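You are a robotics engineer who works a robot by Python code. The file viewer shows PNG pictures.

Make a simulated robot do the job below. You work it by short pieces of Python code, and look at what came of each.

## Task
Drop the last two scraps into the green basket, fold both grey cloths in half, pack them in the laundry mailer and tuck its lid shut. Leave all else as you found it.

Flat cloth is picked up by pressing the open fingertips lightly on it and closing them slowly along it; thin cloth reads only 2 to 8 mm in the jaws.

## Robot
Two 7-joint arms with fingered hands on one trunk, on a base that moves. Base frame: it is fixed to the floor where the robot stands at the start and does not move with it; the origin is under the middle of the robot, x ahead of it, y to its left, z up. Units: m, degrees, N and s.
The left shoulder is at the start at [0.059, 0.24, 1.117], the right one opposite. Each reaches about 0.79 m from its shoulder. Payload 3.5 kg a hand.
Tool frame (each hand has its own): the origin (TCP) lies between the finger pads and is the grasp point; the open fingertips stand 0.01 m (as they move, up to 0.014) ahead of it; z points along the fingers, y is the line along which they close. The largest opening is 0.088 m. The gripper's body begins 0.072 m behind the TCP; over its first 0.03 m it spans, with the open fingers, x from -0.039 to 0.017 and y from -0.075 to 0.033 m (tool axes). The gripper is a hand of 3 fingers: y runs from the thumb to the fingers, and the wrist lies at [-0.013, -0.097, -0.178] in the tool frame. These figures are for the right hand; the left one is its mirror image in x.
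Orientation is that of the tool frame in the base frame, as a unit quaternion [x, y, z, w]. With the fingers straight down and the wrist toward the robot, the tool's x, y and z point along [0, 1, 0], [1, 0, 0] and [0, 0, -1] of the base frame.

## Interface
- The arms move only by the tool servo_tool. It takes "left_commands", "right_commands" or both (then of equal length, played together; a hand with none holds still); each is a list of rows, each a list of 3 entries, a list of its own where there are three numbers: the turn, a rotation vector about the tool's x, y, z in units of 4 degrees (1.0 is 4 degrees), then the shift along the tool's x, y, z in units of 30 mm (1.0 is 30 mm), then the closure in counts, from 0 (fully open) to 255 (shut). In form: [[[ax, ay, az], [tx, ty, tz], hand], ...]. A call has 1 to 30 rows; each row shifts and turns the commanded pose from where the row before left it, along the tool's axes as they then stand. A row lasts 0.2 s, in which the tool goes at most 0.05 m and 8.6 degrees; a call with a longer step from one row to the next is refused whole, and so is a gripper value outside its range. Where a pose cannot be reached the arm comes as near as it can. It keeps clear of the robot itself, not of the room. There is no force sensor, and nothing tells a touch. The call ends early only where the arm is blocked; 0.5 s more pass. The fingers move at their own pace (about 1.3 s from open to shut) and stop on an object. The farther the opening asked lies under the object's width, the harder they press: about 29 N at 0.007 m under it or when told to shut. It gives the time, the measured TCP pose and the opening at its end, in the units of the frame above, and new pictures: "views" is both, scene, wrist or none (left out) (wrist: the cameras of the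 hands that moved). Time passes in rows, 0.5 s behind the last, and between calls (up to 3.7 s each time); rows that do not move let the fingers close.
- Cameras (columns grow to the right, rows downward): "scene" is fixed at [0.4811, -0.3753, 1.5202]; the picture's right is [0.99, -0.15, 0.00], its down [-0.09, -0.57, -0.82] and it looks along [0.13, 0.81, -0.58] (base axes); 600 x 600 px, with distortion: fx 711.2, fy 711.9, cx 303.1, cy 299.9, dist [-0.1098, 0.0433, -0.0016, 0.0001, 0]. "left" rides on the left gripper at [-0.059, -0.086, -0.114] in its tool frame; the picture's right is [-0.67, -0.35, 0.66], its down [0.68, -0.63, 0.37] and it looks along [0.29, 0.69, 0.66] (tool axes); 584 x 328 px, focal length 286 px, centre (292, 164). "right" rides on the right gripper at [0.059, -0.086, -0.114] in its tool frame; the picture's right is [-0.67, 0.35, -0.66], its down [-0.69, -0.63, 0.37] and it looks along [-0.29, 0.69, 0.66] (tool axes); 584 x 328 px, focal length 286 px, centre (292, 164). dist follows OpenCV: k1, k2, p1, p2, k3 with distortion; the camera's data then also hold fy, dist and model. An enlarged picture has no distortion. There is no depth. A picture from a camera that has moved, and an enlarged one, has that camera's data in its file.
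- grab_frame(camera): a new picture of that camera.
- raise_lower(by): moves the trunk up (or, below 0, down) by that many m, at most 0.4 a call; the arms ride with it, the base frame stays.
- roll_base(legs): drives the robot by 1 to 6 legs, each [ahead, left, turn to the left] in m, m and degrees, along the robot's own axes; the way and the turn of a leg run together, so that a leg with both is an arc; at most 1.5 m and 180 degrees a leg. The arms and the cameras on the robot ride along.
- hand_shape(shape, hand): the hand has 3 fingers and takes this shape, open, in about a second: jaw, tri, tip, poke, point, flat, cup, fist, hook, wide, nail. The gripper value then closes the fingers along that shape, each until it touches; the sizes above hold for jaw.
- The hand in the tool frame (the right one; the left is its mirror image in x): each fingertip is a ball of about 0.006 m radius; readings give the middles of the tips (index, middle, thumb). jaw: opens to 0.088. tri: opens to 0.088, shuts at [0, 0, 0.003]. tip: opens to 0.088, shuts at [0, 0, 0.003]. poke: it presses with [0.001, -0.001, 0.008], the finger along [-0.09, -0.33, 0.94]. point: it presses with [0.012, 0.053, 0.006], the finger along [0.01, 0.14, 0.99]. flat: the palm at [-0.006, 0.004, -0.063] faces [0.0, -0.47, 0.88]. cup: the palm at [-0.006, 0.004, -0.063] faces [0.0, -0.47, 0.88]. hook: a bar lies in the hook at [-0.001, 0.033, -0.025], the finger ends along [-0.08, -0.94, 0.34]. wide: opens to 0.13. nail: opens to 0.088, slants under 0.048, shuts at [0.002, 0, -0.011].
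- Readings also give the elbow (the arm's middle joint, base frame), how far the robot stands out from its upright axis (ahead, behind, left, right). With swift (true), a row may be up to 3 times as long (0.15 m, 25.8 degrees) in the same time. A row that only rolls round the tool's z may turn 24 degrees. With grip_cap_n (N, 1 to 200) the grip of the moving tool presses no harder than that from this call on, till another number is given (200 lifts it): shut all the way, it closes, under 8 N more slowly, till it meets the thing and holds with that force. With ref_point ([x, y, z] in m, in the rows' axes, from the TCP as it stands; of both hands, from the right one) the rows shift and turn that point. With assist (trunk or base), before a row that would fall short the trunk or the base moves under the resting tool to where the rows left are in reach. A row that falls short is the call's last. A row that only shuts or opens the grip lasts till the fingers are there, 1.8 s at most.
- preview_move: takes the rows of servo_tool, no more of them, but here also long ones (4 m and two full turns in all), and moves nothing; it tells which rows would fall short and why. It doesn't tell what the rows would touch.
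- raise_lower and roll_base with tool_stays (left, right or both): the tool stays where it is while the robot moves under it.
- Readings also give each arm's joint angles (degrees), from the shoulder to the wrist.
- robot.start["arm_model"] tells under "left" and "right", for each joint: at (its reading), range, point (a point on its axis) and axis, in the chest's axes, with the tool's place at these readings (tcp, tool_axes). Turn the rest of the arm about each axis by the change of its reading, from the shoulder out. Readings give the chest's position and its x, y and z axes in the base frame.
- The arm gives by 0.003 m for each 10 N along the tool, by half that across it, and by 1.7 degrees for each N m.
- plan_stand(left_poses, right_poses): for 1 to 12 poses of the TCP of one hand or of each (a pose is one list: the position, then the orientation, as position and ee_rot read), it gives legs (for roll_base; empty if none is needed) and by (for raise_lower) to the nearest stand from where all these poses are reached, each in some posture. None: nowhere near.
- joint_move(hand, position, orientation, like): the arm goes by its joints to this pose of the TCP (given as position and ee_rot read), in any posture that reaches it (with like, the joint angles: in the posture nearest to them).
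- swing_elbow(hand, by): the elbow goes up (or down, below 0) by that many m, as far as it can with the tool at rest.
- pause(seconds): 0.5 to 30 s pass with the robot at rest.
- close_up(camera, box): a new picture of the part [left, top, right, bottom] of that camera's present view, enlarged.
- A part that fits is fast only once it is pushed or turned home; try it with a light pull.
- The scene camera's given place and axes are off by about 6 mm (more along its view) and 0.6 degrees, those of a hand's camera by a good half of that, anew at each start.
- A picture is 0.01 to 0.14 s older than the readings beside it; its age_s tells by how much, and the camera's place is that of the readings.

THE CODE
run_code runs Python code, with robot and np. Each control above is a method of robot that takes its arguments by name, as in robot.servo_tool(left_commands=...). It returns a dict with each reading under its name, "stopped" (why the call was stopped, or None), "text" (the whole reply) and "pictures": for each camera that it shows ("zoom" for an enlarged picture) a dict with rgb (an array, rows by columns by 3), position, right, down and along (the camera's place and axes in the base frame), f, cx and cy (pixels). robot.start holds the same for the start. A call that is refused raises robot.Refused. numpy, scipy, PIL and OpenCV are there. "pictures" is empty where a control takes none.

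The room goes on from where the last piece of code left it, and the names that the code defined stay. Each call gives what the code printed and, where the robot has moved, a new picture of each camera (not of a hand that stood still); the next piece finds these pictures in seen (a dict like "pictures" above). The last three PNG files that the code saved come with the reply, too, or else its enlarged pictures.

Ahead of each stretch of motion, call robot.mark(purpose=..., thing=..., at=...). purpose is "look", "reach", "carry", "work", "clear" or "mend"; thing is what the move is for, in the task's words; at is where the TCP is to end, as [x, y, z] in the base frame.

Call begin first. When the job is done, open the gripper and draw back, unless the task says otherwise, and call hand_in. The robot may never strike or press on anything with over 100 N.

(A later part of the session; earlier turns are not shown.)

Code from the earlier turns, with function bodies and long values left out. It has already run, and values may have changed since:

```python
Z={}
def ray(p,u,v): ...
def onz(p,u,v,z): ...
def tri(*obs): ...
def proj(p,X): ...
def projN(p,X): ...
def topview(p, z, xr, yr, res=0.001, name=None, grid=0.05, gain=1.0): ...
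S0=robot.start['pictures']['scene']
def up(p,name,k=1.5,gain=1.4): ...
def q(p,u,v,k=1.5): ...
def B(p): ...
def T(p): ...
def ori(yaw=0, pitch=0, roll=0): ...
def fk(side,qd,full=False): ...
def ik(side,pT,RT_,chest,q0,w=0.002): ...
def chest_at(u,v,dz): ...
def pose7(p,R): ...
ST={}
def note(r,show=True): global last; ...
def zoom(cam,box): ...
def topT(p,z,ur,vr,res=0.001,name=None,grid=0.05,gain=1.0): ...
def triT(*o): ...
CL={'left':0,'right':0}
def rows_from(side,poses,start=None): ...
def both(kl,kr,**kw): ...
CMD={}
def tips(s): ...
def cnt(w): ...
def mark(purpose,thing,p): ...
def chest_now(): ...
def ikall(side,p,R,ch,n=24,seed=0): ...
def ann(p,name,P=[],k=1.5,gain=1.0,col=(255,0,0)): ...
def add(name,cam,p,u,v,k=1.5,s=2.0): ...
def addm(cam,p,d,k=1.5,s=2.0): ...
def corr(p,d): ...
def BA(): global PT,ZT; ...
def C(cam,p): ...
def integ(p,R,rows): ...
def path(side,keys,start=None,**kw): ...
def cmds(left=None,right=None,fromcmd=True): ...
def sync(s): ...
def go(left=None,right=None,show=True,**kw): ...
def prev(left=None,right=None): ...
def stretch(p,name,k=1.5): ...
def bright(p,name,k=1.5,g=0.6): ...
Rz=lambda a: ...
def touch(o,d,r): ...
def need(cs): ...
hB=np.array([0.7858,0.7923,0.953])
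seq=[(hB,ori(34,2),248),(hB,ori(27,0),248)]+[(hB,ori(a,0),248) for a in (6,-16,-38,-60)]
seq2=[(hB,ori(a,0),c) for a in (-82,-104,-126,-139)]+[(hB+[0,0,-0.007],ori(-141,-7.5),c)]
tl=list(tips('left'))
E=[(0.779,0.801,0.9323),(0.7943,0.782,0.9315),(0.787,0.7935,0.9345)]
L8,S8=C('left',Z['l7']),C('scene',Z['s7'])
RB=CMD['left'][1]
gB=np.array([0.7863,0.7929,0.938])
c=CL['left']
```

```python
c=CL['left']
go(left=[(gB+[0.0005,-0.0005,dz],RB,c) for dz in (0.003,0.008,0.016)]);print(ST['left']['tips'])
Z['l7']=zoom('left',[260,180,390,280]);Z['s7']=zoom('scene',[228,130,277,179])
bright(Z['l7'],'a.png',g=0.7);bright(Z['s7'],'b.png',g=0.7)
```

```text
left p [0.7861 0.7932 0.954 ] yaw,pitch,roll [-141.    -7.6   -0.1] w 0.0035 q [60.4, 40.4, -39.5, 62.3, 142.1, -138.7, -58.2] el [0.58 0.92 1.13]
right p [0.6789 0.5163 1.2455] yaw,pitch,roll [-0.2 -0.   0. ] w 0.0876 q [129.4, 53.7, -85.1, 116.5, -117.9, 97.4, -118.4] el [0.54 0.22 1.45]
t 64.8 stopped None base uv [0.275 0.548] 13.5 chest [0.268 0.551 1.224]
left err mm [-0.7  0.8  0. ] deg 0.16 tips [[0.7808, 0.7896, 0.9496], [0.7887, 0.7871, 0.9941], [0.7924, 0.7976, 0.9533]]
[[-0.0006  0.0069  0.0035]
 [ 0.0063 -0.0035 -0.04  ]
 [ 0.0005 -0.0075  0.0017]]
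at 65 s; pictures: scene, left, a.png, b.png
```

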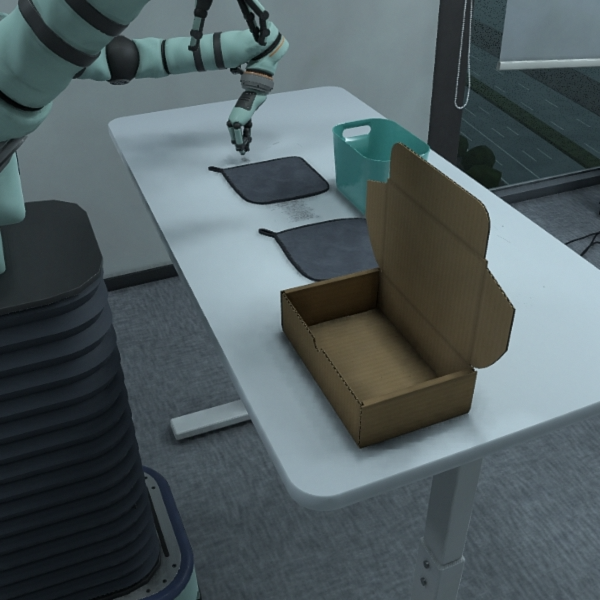

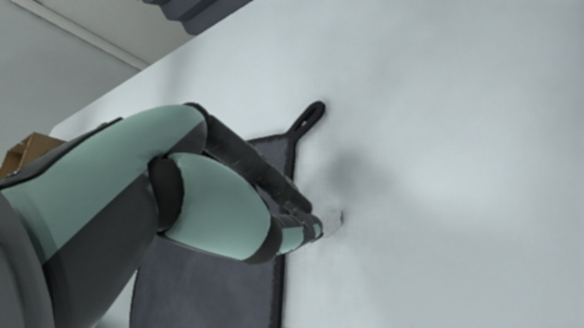

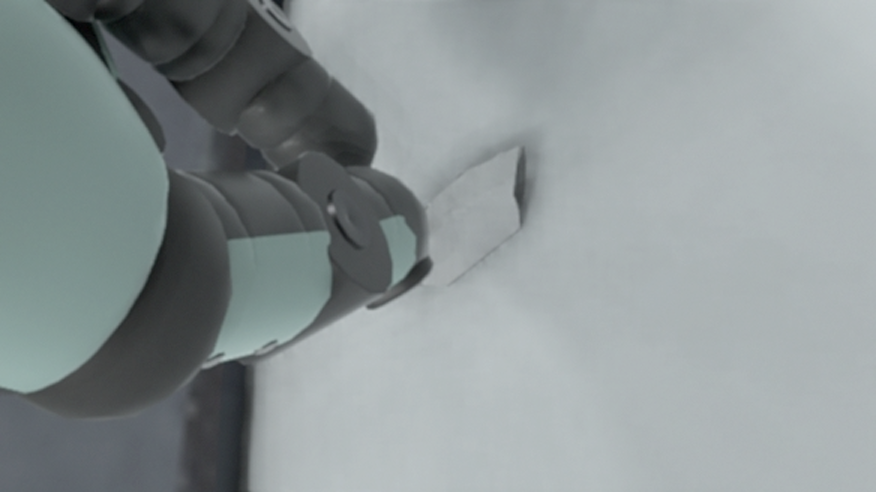

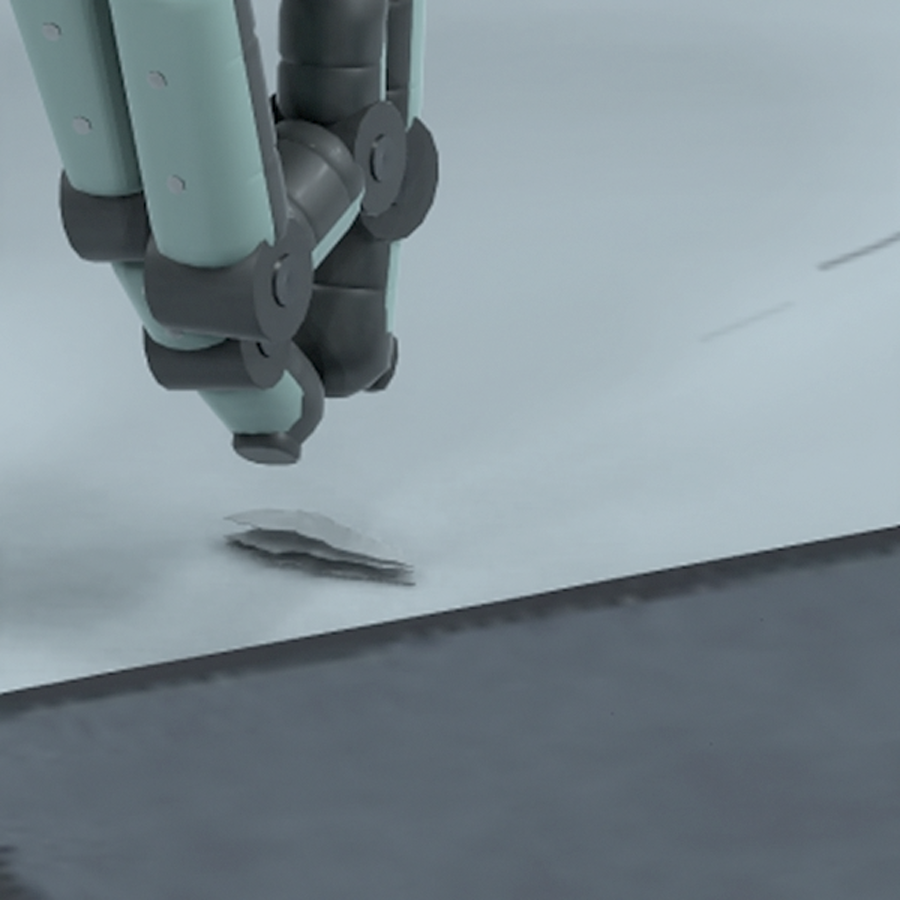

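```python
gB=np.array([0.7858,0.7926,0.9368]);c=cnt(0.010)
go(left=[(gB+[0,0,0.01],RB,c),(gB+[0,0,0.004],RB,c),(gB,RB,c),(gB,RB,c),(gB,RB,255),(gB,RB,255),(gB,RB,255)],grip_cap_n=2);print(ST['left']['tips'])
Z['l7']=zoom('left',[260,180,370,260]);Z['s7']=zoom('scene',[228,135,272,179])
bright(Z['l7'],'a.png',g=0.7);bright(Z['s7'],'b.png',g=0.7)
```

```text
left p [0.7855 0.7924 0.9383] yaw,pitch,roll [-140.8   -7.4   -0.2] w 0.0 q [59.0, 39.0, -38.6, 60.9, 139.2, -137.5, -60.5] el [0.57 0.92 1.12]
right p [0.6783 0.5127 1.2449] yaw,pitch,roll [-0.2 -0.   0. ] w 0.0876 q [129.4, 53.7, -85.2, 116.4, -117.9, 97.3, -118.5] el [0.54 0.22 1.44]
t 67.0 stopped None base uv [0.275 0.548] 13.5 chest [0.268 0.55  1.225]
left err mm [-0.3 -0.2  1.5] deg 0.26 tips [[0.781, 0.7917, 0.9341], [0.7893, 0.7848, 0.9802], [0.7908, 0.7968, 0.936]]
[[-0.0023  0.0044  0.0037]
 [ 0.0081 -0.0036 -0.0418]
 [-0.0001 -0.0065  0.0032]]
at 67 s; pictures: scene, left, a.png, b.png
```

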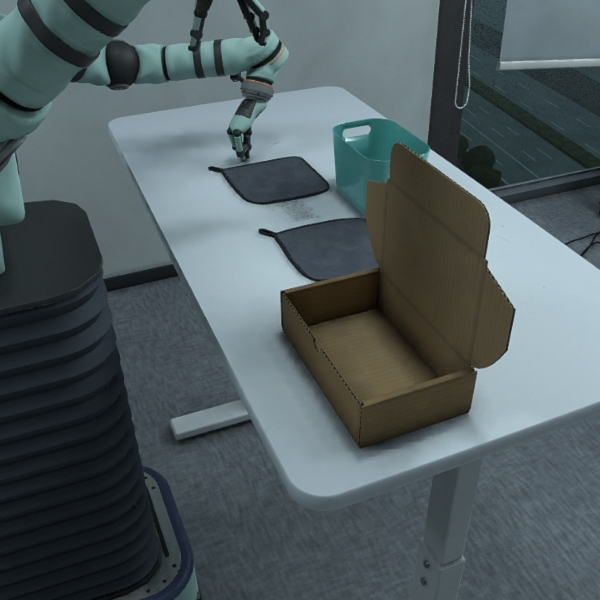

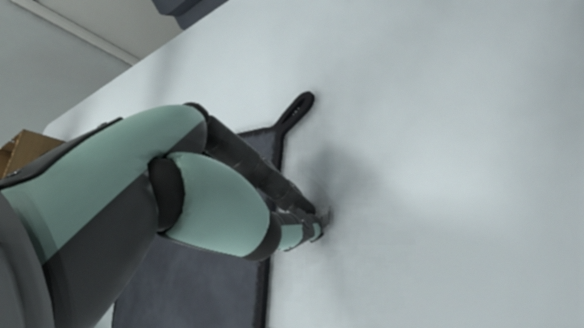

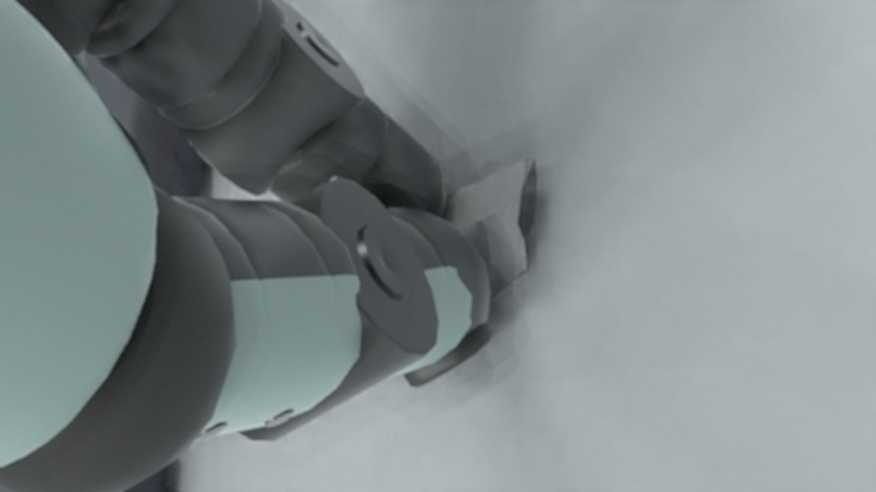

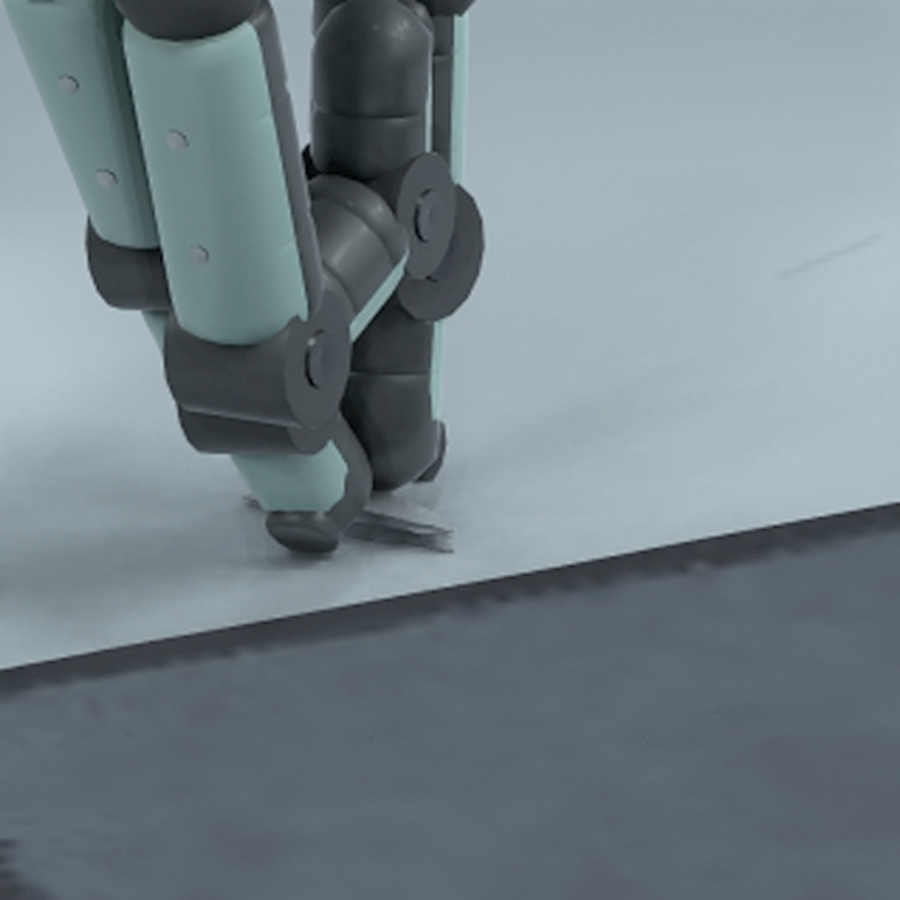

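```python
go(left=[(gB+[0,0,dz],RB,255) for dz in (0.003,0.008,0.016)]);print(ST['left']['tips'])
Z['l7']=zoom('left',[260,180,390,280]);Z['s7']=zoom('scene',[228,130,277,179])
bright(Z['l7'],'a.png',g=0.7);bright(Z['s7'],'b.png',g=0.7)
```

```text
left p [0.7854 0.7927 0.952 ] yaw,pitch,roll [-140.9   -7.4   -0.3] w 0.0 q [60.2, 40.6, -39.7, 62.6, 142.0, -138.3, -58.5] el [0.57 0.92 1.13]
right p [0.679  0.515  1.2445] yaw,pitch,roll [-0.2 -0.1  0.1] w 0.0876 q [129.4, 53.7, -85.1, 116.5, -117.9, 97.4, -118.4] el [0.53 0.22 1.44]
t 68.2 stopped None base uv [0.275 0.548] 13.5 chest [0.269 0.551 1.226]
left err mm [-0.4  0.1 -0.8] deg 0.34 tips [[0.7821, 0.7907, 0.9491], [0.7887, 0.7847, 0.995], [0.7897, 0.7957, 0.9507]]
[[-0.0005  0.0042  0.0024]
 [ 0.0081 -0.0031 -0.043 ]
 [ 0.0004 -0.005   0.002 ]]
at 68 s; pictures: scene, left, a.png, b.png
```

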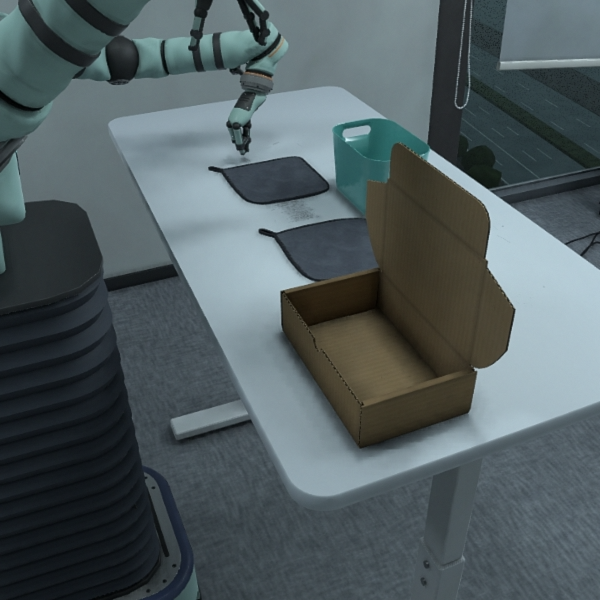

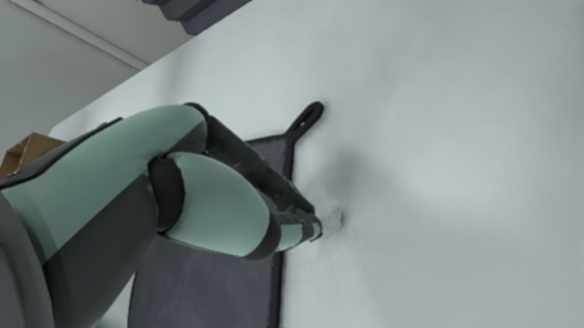

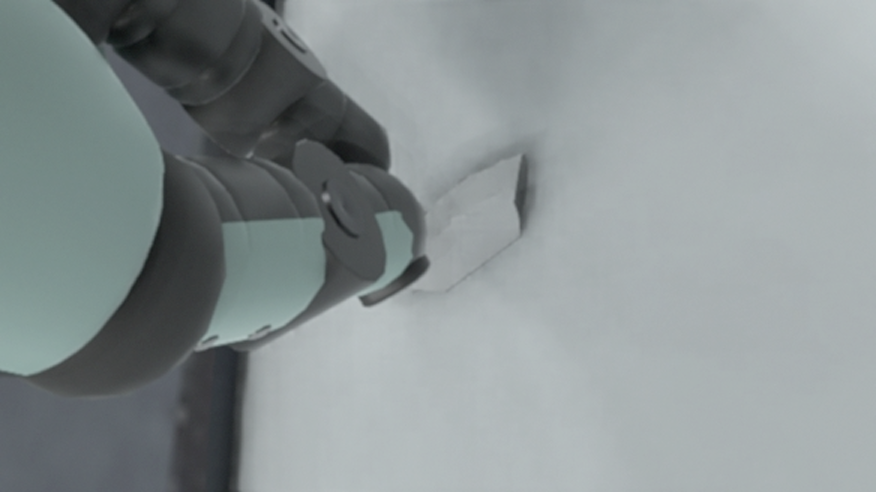

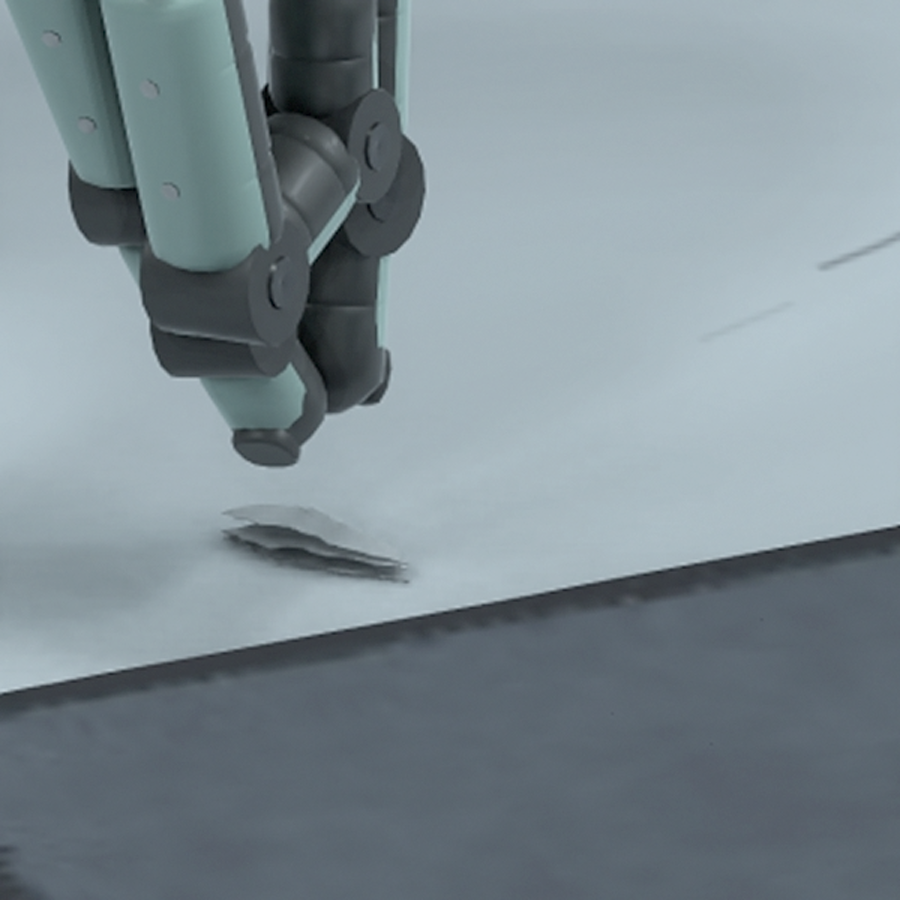

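```python
L8,S8=C('left',Z['l7']),C('scene',Z['s7'])
print('Rtip',triT(q(L8,522,154),q(S8,222,513)),'scene',[T(onz(*q(S8,u,v),z)).round(4) for u,v,z in [(407,565,0.9315),(222,513,0.9323)]])
hB=np.array([0.7868,0.7925,0.953]);c=cnt(0.029)
mark('mend','second scrap',(0.7868,0.7925,0.925))
note(robot.hand_shape(shape='nail',hand='left'),False);CL['left']=0
seq=[(hB,ori(-138,0),c)]+[(hB,ori(a,0),c) for a in (-117,-96,-75,-57)]+[(hB+[0,0,-0.009],ori(-53),c),(hB+[0,0,-0.018],ori(-53),c),(hB+[0,0,-0.021],ori(-53),c)]
go(left=seq,grip_cap_n=200);print(ST['left']['tips'])
Z['l7']=zoom('left',[250,170,370,260]);Z['s7']=zoom('scene',[225,130,275,180]);Z['r7']=zoom('right',[0,45,60,90])
tl=list(tips('left'));E=[(0.7795,0.8015,0.9323),(0.7938,0.7822,0.9315)]
ann(C('left',Z['l7']),'a.png',tl+E,gain=1.2);ann(C('scene',Z['s7']),'b.png',tl+E,gain=1.2);ann(C('right',Z['r7']),'c.png',tl+E,gain=1.2);
```

```text
Rtip (array([0.7799, 0.8018, 0.9329]), [0.0022, 0.0022]) scene [array([0.7928, 0.7836, 0.9315]), array([0.7782, 0.8038, 0.9323])]
left p [0.7887 0.7927 0.9312] yaw,pitch,roll [-52.9   0.3  -0.3] w 0.0276 q [34.8, 50.5, -25.0, 93.8, 96.1, -78.6, -3.0] el [0.48 1.   1.07]
right p [0.6788 0.5153 1.2445] yaw,pitch,roll [-0.2 -0.   0. ] w 0.0876 q [129.3, 53.7, -85.2, 116.5, -117.9, 97.3, -118.4] el [0.53 0.22 1.45]
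t 71.3 stopped None base uv [0.275 0.548] 13.5 chest [0.269 0.551 1.226]
left err mm [ 1.9  0.2 -0.8] deg 0.37 tips [[0.8004, 0.776, 0.9413], [0.793, 0.7997, 0.9702], [0.7751, 0.8093, 0.9428]]
[[-0.0007  0.0204 -0.01  ]
 [ 0.0075 -0.0028 -0.039 ]
 [-0.0008 -0.0214 -0.0117]]
at 71 s; pictures: scene, left, a.png, b.png, c.png
```

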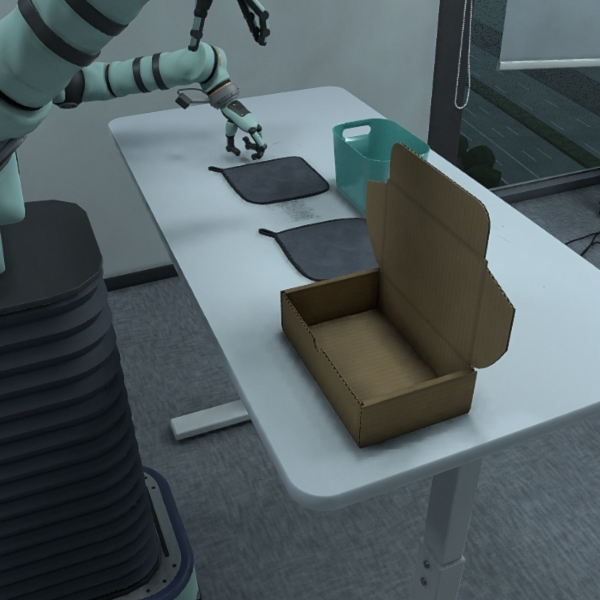

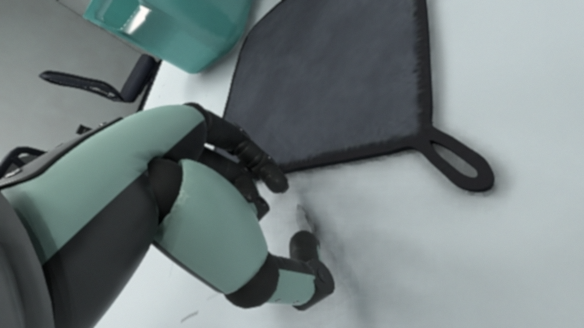

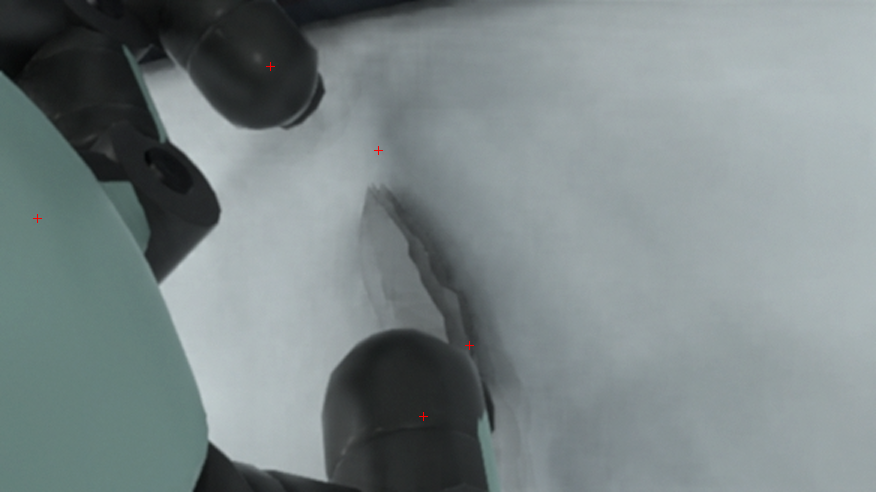

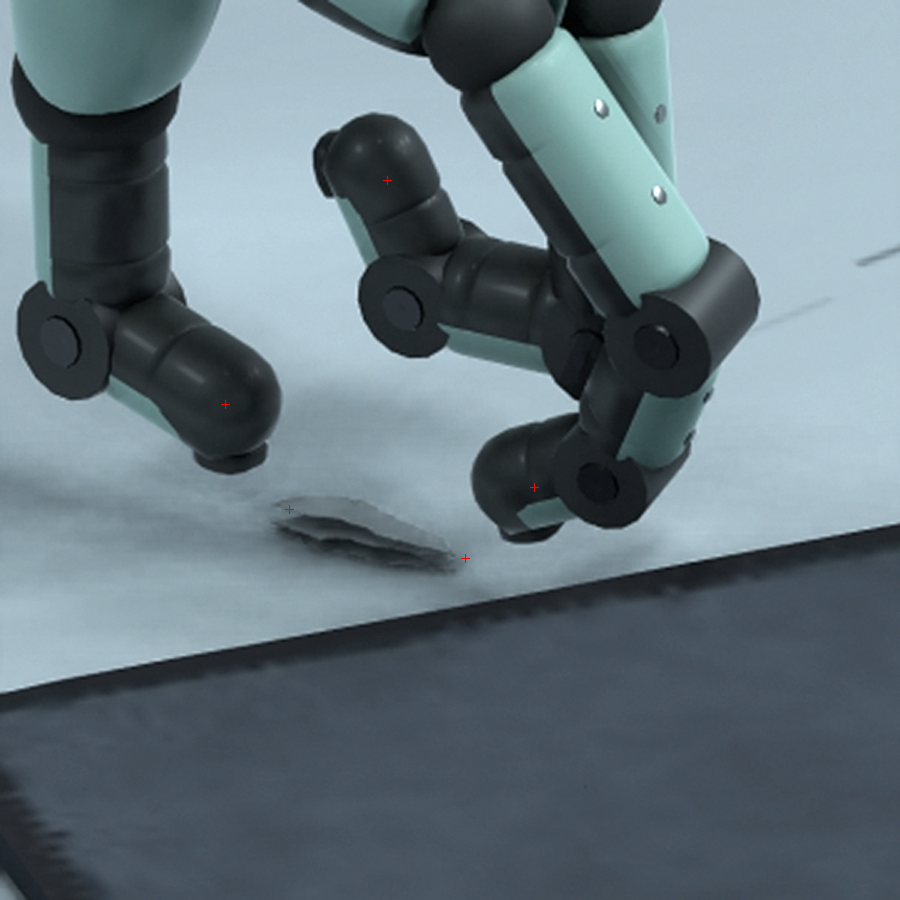

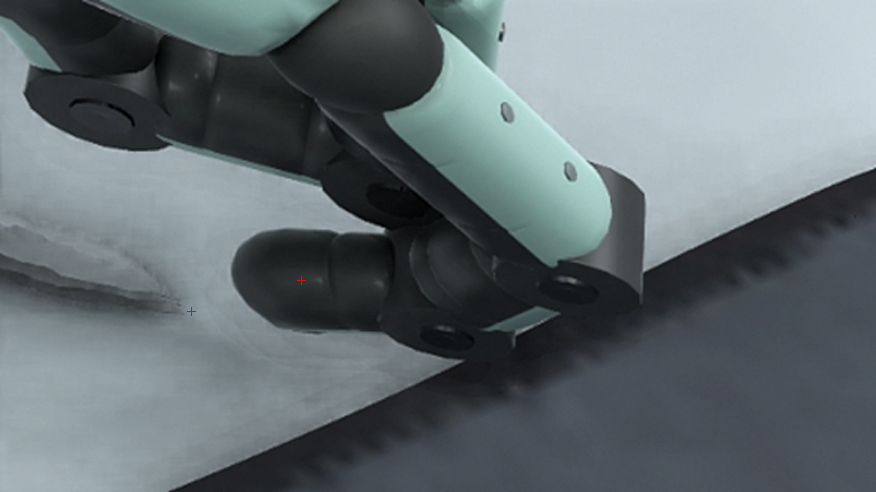

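```python
L8,S8,R8=C('left',Z['l7']),C('scene',Z['s7']),C('right',Z['r7'])
lt=triT(q(L8,376,186),q(S8,455,556),q(R8,181,303));lt2=triT(q(L8,376,186),q(S8,455,556))
ix=triT(q(L8,254,66),q(S8,526,474),q(R8,283,277));ix2=triT(q(L8,254,66),q(S8,526,474));th=triT(q(L8,404,408),q(S8,221,395))
print(lt,lt2,ix,ix2,th,sep='\n')
a=T(onz(*q(S8,455,556),0.9315));b=T(onz(*q(S8,272,509),0.9323));print(a,b,b-a,np.degrees(np.arctan2(a[1]-b[1],a[0]-b[0])))
n=np.array([0.8,0.6,0]);print('lateral: Ltip',lt2[0]@n,lt[0]@n,'Rtip',(lt2[0]+b-a)@n,'index',ix2[0]@n,ix[0]@n,'thumb',th[0]@n,[t@n for t in tl])
```

```text
(array([0.7942, 0.7849, 0.9303]), [0.0006, 0.0007, 0.0009])
(array([0.7939, 0.7856, 0.9305]), [0.0003, 0.0003])
(array([0.7995, 0.7766, 0.943 ]), [0.001, 0.0003, 0.001])
(array([0.8001, 0.7767, 0.9431]), [0.0005, 0.0005])
(array([0.7751, 0.8091, 0.9444]), [0.0005, 0.0005])
[0.7929 0.7831 0.9315] [0.7777 0.8023 0.9323] [-0.0152  0.0192  0.0008] -51.65356666421775
lateral: Ltip 1.1064800000000001 1.1063 Rtip 1.1058484025370088 index 1.1061 1.10556 thumb 1.1055400000000002 [np.float64(1.105952468207709), np.float64(1.1141958843096302), np.float64(1.1057105213988994)]
at 71 s; pictures: none, as the robot has not moved
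```

```python
r=robot.grab_frame(camera='left');print(r.keys());p=r['pictures']['left']
print(T(p['position'])-T(Z['l7']['position']))
```

```text
dict_keys(['stopped', 'text', 'taken', 'pictures'])
[0. 0. 0.]
at 71 s; pictures: none, as the robot has not moved
```

```python
RB=ori(-52);gB=np.array([0.7873,0.7962,0.9222]);c=CL['left']
go(left=[(gB+[0,0,0.005],RB,c),(gB+[0,0,0.001],RB,c),(gB,RB,c),(gB,RB,c),(gB,RB,255),(gB,RB,255),(gB,RB,255)],grip_cap_n=1.5);print(ST['left']['tips'],[t@n for t in tips('left')])
Z['l7']=zoom('left',[250,170,370,260]);Z['s7']=zoom('scene',[225,130,275,180]);Z['r7']=zoom('right',[0,45,60,90])
bright(Z['l7'],'a.png',g=0.7);bright(Z['s7'],'b.png',g=0.7);bright(Z['r7'],'c.png',g=0.7)
```

```text
left p [0.7884 0.7954 0.9227] yaw,pitch,roll [-52.1   0.2   0.2] w 0.0223 q [33.9, 50.1, -25.0, 93.4, 94.6, -77.5, -3.4] el [0.47 0.99 1.07]
right p [0.6787 0.5149 1.2445] yaw,pitch,roll [-0.2 -0.1  0.1] w 0.0876 q [129.3, 53.7, -85.2, 116.4, -117.9, 97.3, -118.5] el [0.53 0.22 1.45]
t 73.2 stopped None base uv [0.275 0.548] 13.5 chest [0.268 0.551 1.226]
left err mm [ 1.1 -0.8  0.5] deg 0.28 tips [[0.796, 0.7831, 0.9334], [0.7925, 0.802, 0.9638], [0.7767, 0.8096, 0.9346]]
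[[-0.0015  0.0144 -0.0107]
 [ 0.0074 -0.0025 -0.0411]
 [-0.0005 -0.0184 -0.012 ]] [np.float64(1.1066997288443114), np.float64(1.1152119187051768), np.float64(1.1071109747735826)]
at 73 s; pictures: scene, left, a.png, b.png, c.png
```

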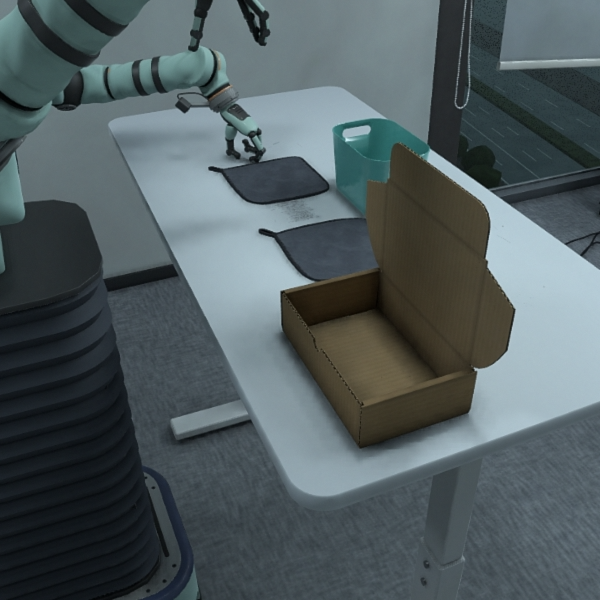

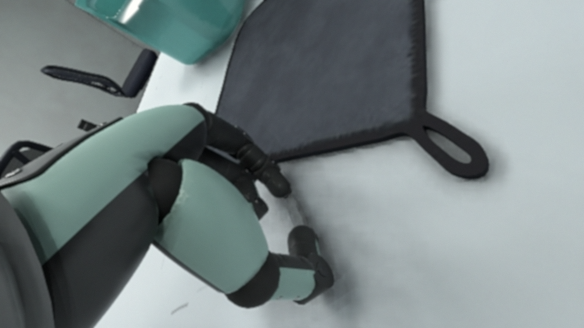

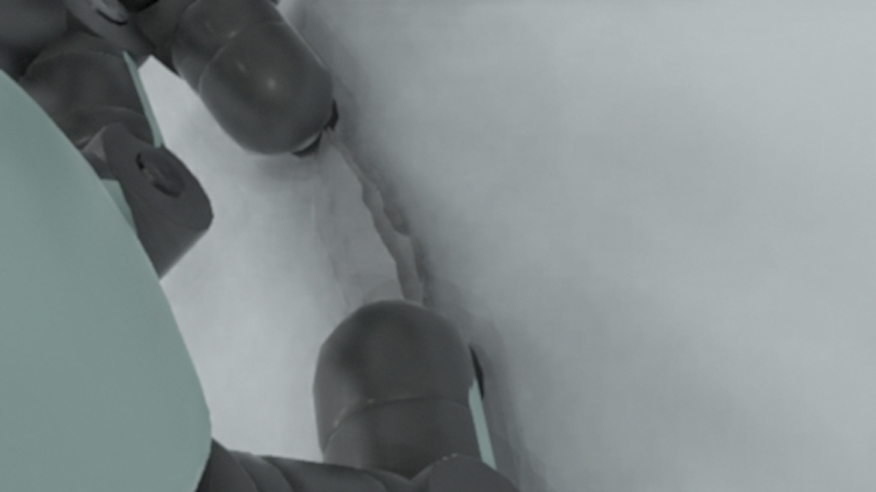

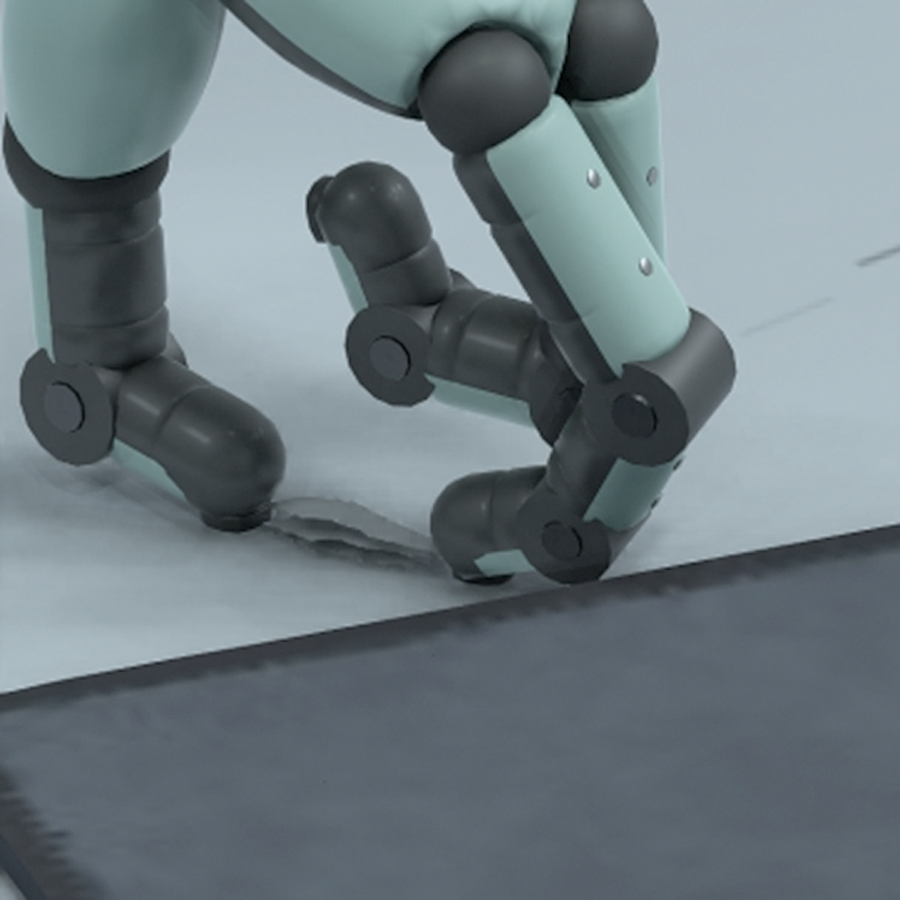

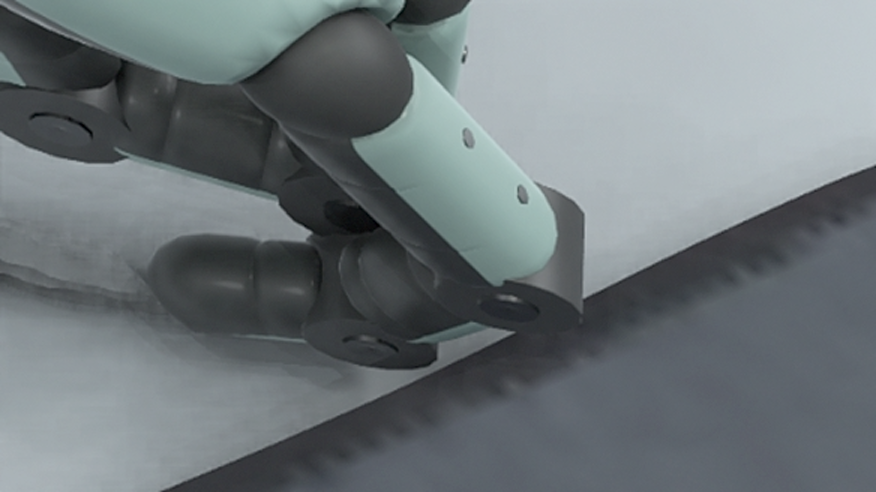

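```python
bk=np.array([0.946,0.555,1.04])
mark('carry','second scrap to the green basket',bk)
o=np.array([0.0005,-0.0004,0])
go(left=[(gB+o+[0,0,0.005],RB,255),(gB+o+[0,0,0.013],RB,255),(gB+[0.004,-0.018,0.024],RB,255),(gB+[0.012,-0.05,0.03],RB,255),(gB+[0.018,-0.07,0.034],RB,255)])
tp=ST['left']['tips'];gap=tp[0,1]-tp[2,1];print('gap',gap)
if ST['left']['w']>0.0175 and gap>0.03:
    pa=path('left',[((0.83,0.695,1.025),None,255),((0.875,0.65,1.078),None,255),((0.935,0.57,1.07),None,255),(bk,None,255)],v=0.045,w=7)
    go(left=pa)
Z['l5']=zoom('left',[200,130,480,328]);ann(Z['l5'],'b.png',gain=1.3);
```

```text
left p [0.8054 0.7254 0.9562] yaw,pitch,roll [-52.1  -0.1   0.2] w 0.002 q [43.6, 45.4, -31.1, 94.0, 91.0, -80.7, 8.7] el [0.52 0.96 1.08]
right p [0.6788 0.5148 1.2445] yaw,pitch,roll [-0.2 -0.   0. ] w 0.0876 q [129.4, 53.7, -85.2, 116.5, -117.9, 97.4, -118.4] el [0.53 0.22 1.45]
t 74.7 stopped None base uv [0.275 0.548] 13.5 chest [0.269 0.551 1.226]
left err mm [ 0.1 -0.8  0. ] deg 0.19 tips [[0.8051, 0.7196, 0.9659], [0.8087, 0.7317, 0.9955], [0.7981, 0.7326, 0.968]]
gap 0.014600000000000002
at 75 s; pictures: scene, left, b.png
```

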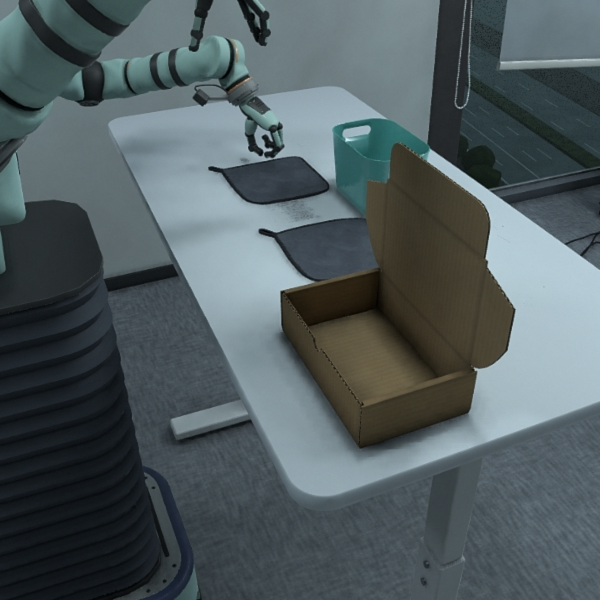

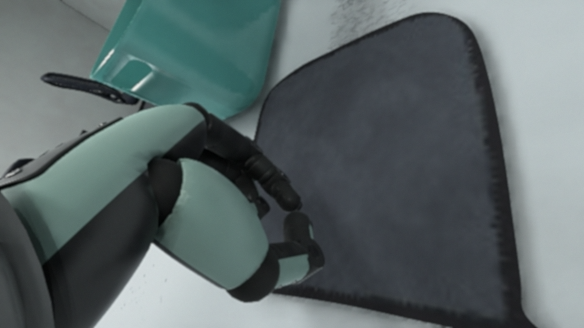

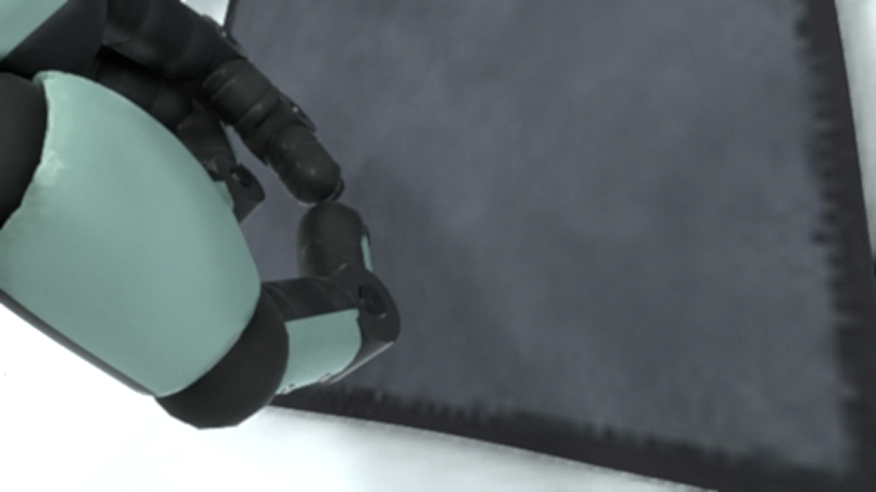

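```python
Z['s7']=zoom('scene',[215,125,285,195]);Z['s_col']=zoom('scene',[0,150,260,410]);Z['r3']=zoom('right',[150,50,340,200])
S8=C('scene',Z['s7']);ann(S8,'a.png',[(0.7939,0.7856,0.9305),(0.7787,0.8048,0.9313)],gain=1.2);bright(Z['s_col'],'b.png',g=0.7)
rim=[(0.888,0.535,1.045),(1.009,0.535,1.045),(0.948,0.443,1.045),(0.948,0.627,1.045)]
ann(C('right',Z['r3']),'c.png',rim)
Sc=C('scene',S0)
print([T(onz(Sc,u,v,0.929))[:2].round(3).tolist() for u,v in [(110,125),(135,180),(160,235),(210,335),(250,418)]])
for z in (0.85,0.9,0.95,1.0): print(z,[T(onz(Sc,u,v,z))[:2].round(3).tolist() for u,v in [(85,212),(102,268),(75,298),(0,310),(55,200)]])
```

```text
[[0.569, 1.118], [0.561, 0.799], [0.555, 0.567], [0.552, 0.269], [0.548, 0.097]]
0.85 [[0.46, 0.865], [0.455, 0.635], [0.396, 0.559], [0.274, 0.575], [0.409, 0.949]]
0.9 [[0.454, 0.765], [0.449, 0.552], [0.394, 0.481], [0.281, 0.496], [0.407, 0.842]]
0.95 [[0.447, 0.664], [0.443, 0.468], [0.393, 0.403], [0.289, 0.417], [0.404, 0.735]]
1.0 [[0.441, 0.564], [0.437, 0.385], [0.391, 0.326], [0.296, 0.338], [0.402, 0.628]]
at 75 s; pictures: a.png, b.png, c.png
```

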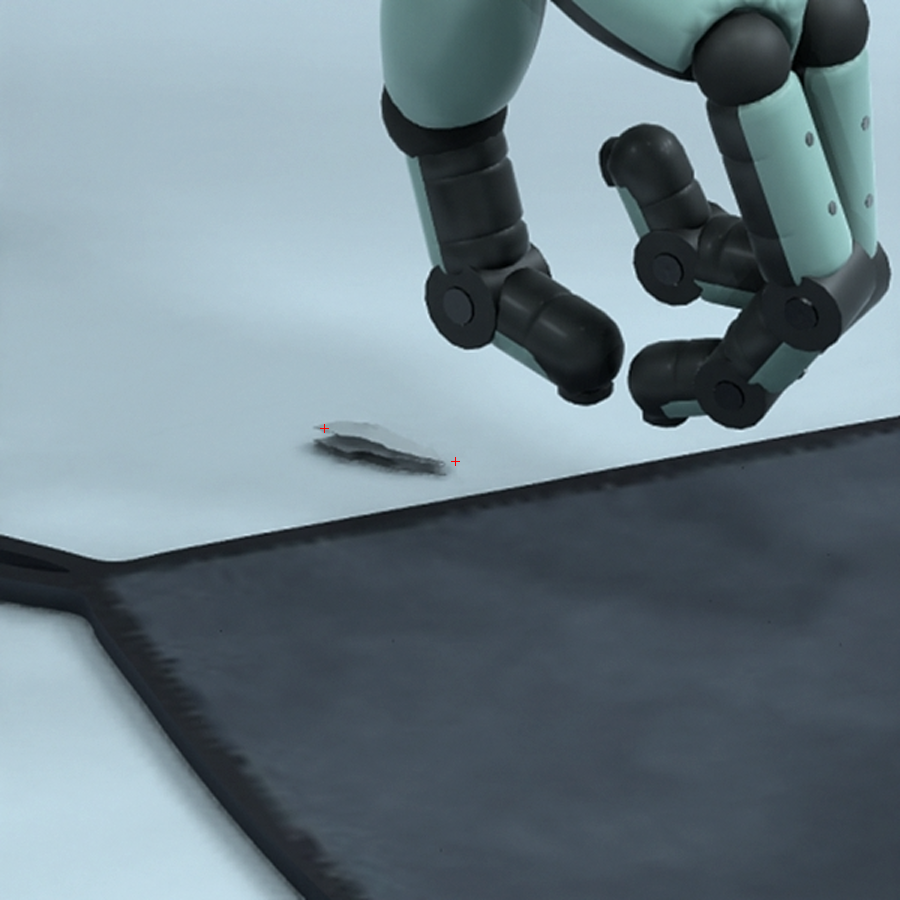

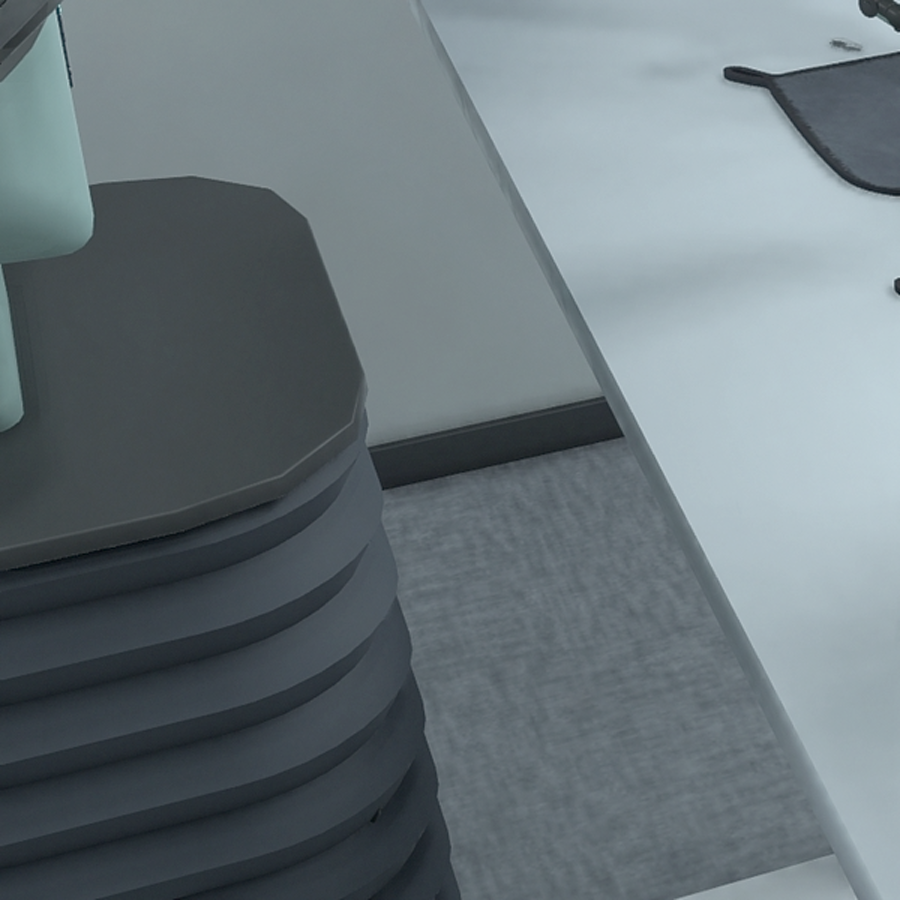

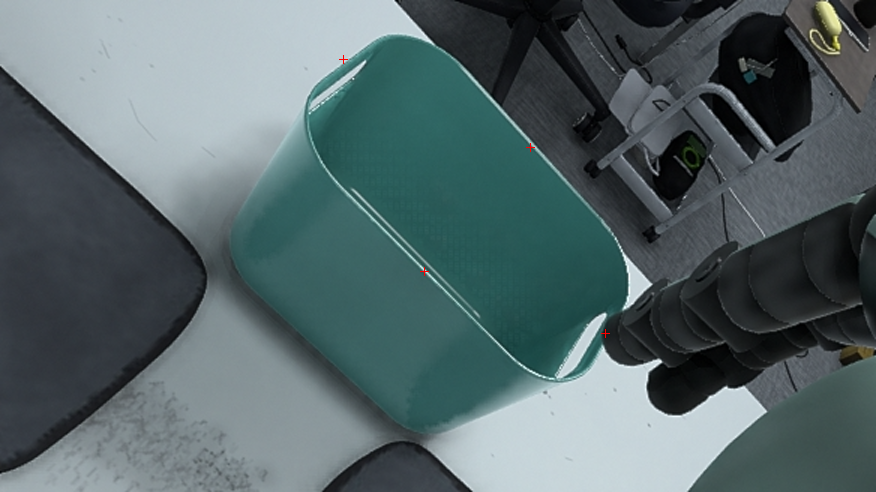

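```python
def at_tip(F,R,off): return np.array(F,float)-R@np.array(off,float)
offF=(0.002,0.0215,0.0038);c=cnt(0.03);zf=0.9343
def fk_(u,v,z,yaw): 
    R=ori(yaw,-10);return (at_tip((u,v,z),R,offF),R,c)
CL['left']=0
pa=path('left',[fk_(0.812,0.79,0.958,0),fk_(0.805,0.804,0.948,18),fk_(0.804,0.8035,zf,20)],w=8.2)
pa=[(p,R,c) for p,R,_ in pa]
pr=path('right',[((0.62,0.38,1.10),ori(25,10),cnt(0.03))],n=len(pa))
sw=path('left',[fk_(0.785,0.797,zf,12),fk_(0.765,0.797,zf,-5),fk_(0.735,0.806,zf,-18),fk_(0.69,0.823,zf,-20),fk_(0.62,0.848,zf,-20)],start=pa[-1],v=0.016,w=6)
print(len(pa),len(sw),prev(left=pa+sw,right=pr+[pr[-1]]*len(sw)))
mark('mend','second scrap: slide it toward the table edge',sw[-1][0])
note(robot.hand_shape(shape='jaw',hand='left'),False)
go(left=pa,right=pr,grip_cap_n=200)
go(left=sw[:7])
Z['l7']=zoom('left',[230,160,390,280]);Z['s7']=zoom('scene',[190,120,280,210])
bright(Z['l7'],'a.png',g=0.8);bright(Z['s7'],'b.png',g=0.8)
```

```text
right hand would fall short: row 8, 9, 10, 11 (row 8: joint 4, 5 at its end (1 is at the shoulder); short by 0.022 m and 3.0 degrees; the last pose is in reach with the trunk moved by 0.1 m; with assist the robot looks for a place from which the rows are in reach)
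left fingertips at the last pose, as now bent (base frame): [[0.386, 0.967, 0.951], [0.385, 0.977, 0.98], [0.373, 0.97, 0.955]]
right fingertips at the last pose, as now bent (base frame): [[0.547, 0.549, 1.108], [0.556, 0.539, 1.108], [0.473, 0.484, 1.092]]
11 16 False
left p [0.7933 0.7831 0.9653] yaw,pitch,roll [-4.7 -9.  -0.2] w 0.0297 q [45.0, 52.1, -35.4, 103.3, 78.7, -98.3, 71.2] el [0.51 0.99 1.11]
right p [0.6419 0.4319 1.1577] yaw,pitch,roll [15.   6.   0.5] w 0.0502 q [79.2, 65.0, -45.2, 144.1, -149.4, 113.1, -138.8] el [0.54 0.11 1.27]
t 78.5 stopped None base uv [0.275 0.548] 13.5 chest [0.269 0.551 1.225]
left err mm [  7.9 -11.5  23.5] deg 24.76 tips [[0.8134, 0.7768, 0.9587], [0.8139, 0.7904, 0.9584], [0.772, 0.7846, 0.9671]]
right err mm [21.9 51.9 57.7] deg 10.75 tips [[0.6714, 0.4452, 1.1581], [0.6748, 0.4314, 1.1578], [0.6117, 0.424, 1.1512]]
left p [0.7379 0.8241 0.9641] yaw,pitch,roll [-41.   -8.8   0.1] w 0.0297 q [33.1, 61.7, -25.5, 108.3, 95.7, -86.9, 23.0] el [0.46 1.03 1.11]
right p [0.6423 0.4327 1.1572] yaw,pitch,roll [15.   6.   0.5] w 0.0516 q [79.4, 64.9, -45.4, 143.9, -149.4, 113.1, -138.8] el [0.55 0.11 1.26]
t 80.4 stopped None base uv [0.275 0.548] 13.5 chest [0.269 0.552 1.225]
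left err mm [18.4 15.7 22.3] deg 24.87 tips [[0.7504, 0.8072, 0.9576], [0.7588, 0.8179, 0.9573], [0.7215, 0.8379, 0.9658]]
at 80 s; pictures: scene, right, left, a.png, b.png
```

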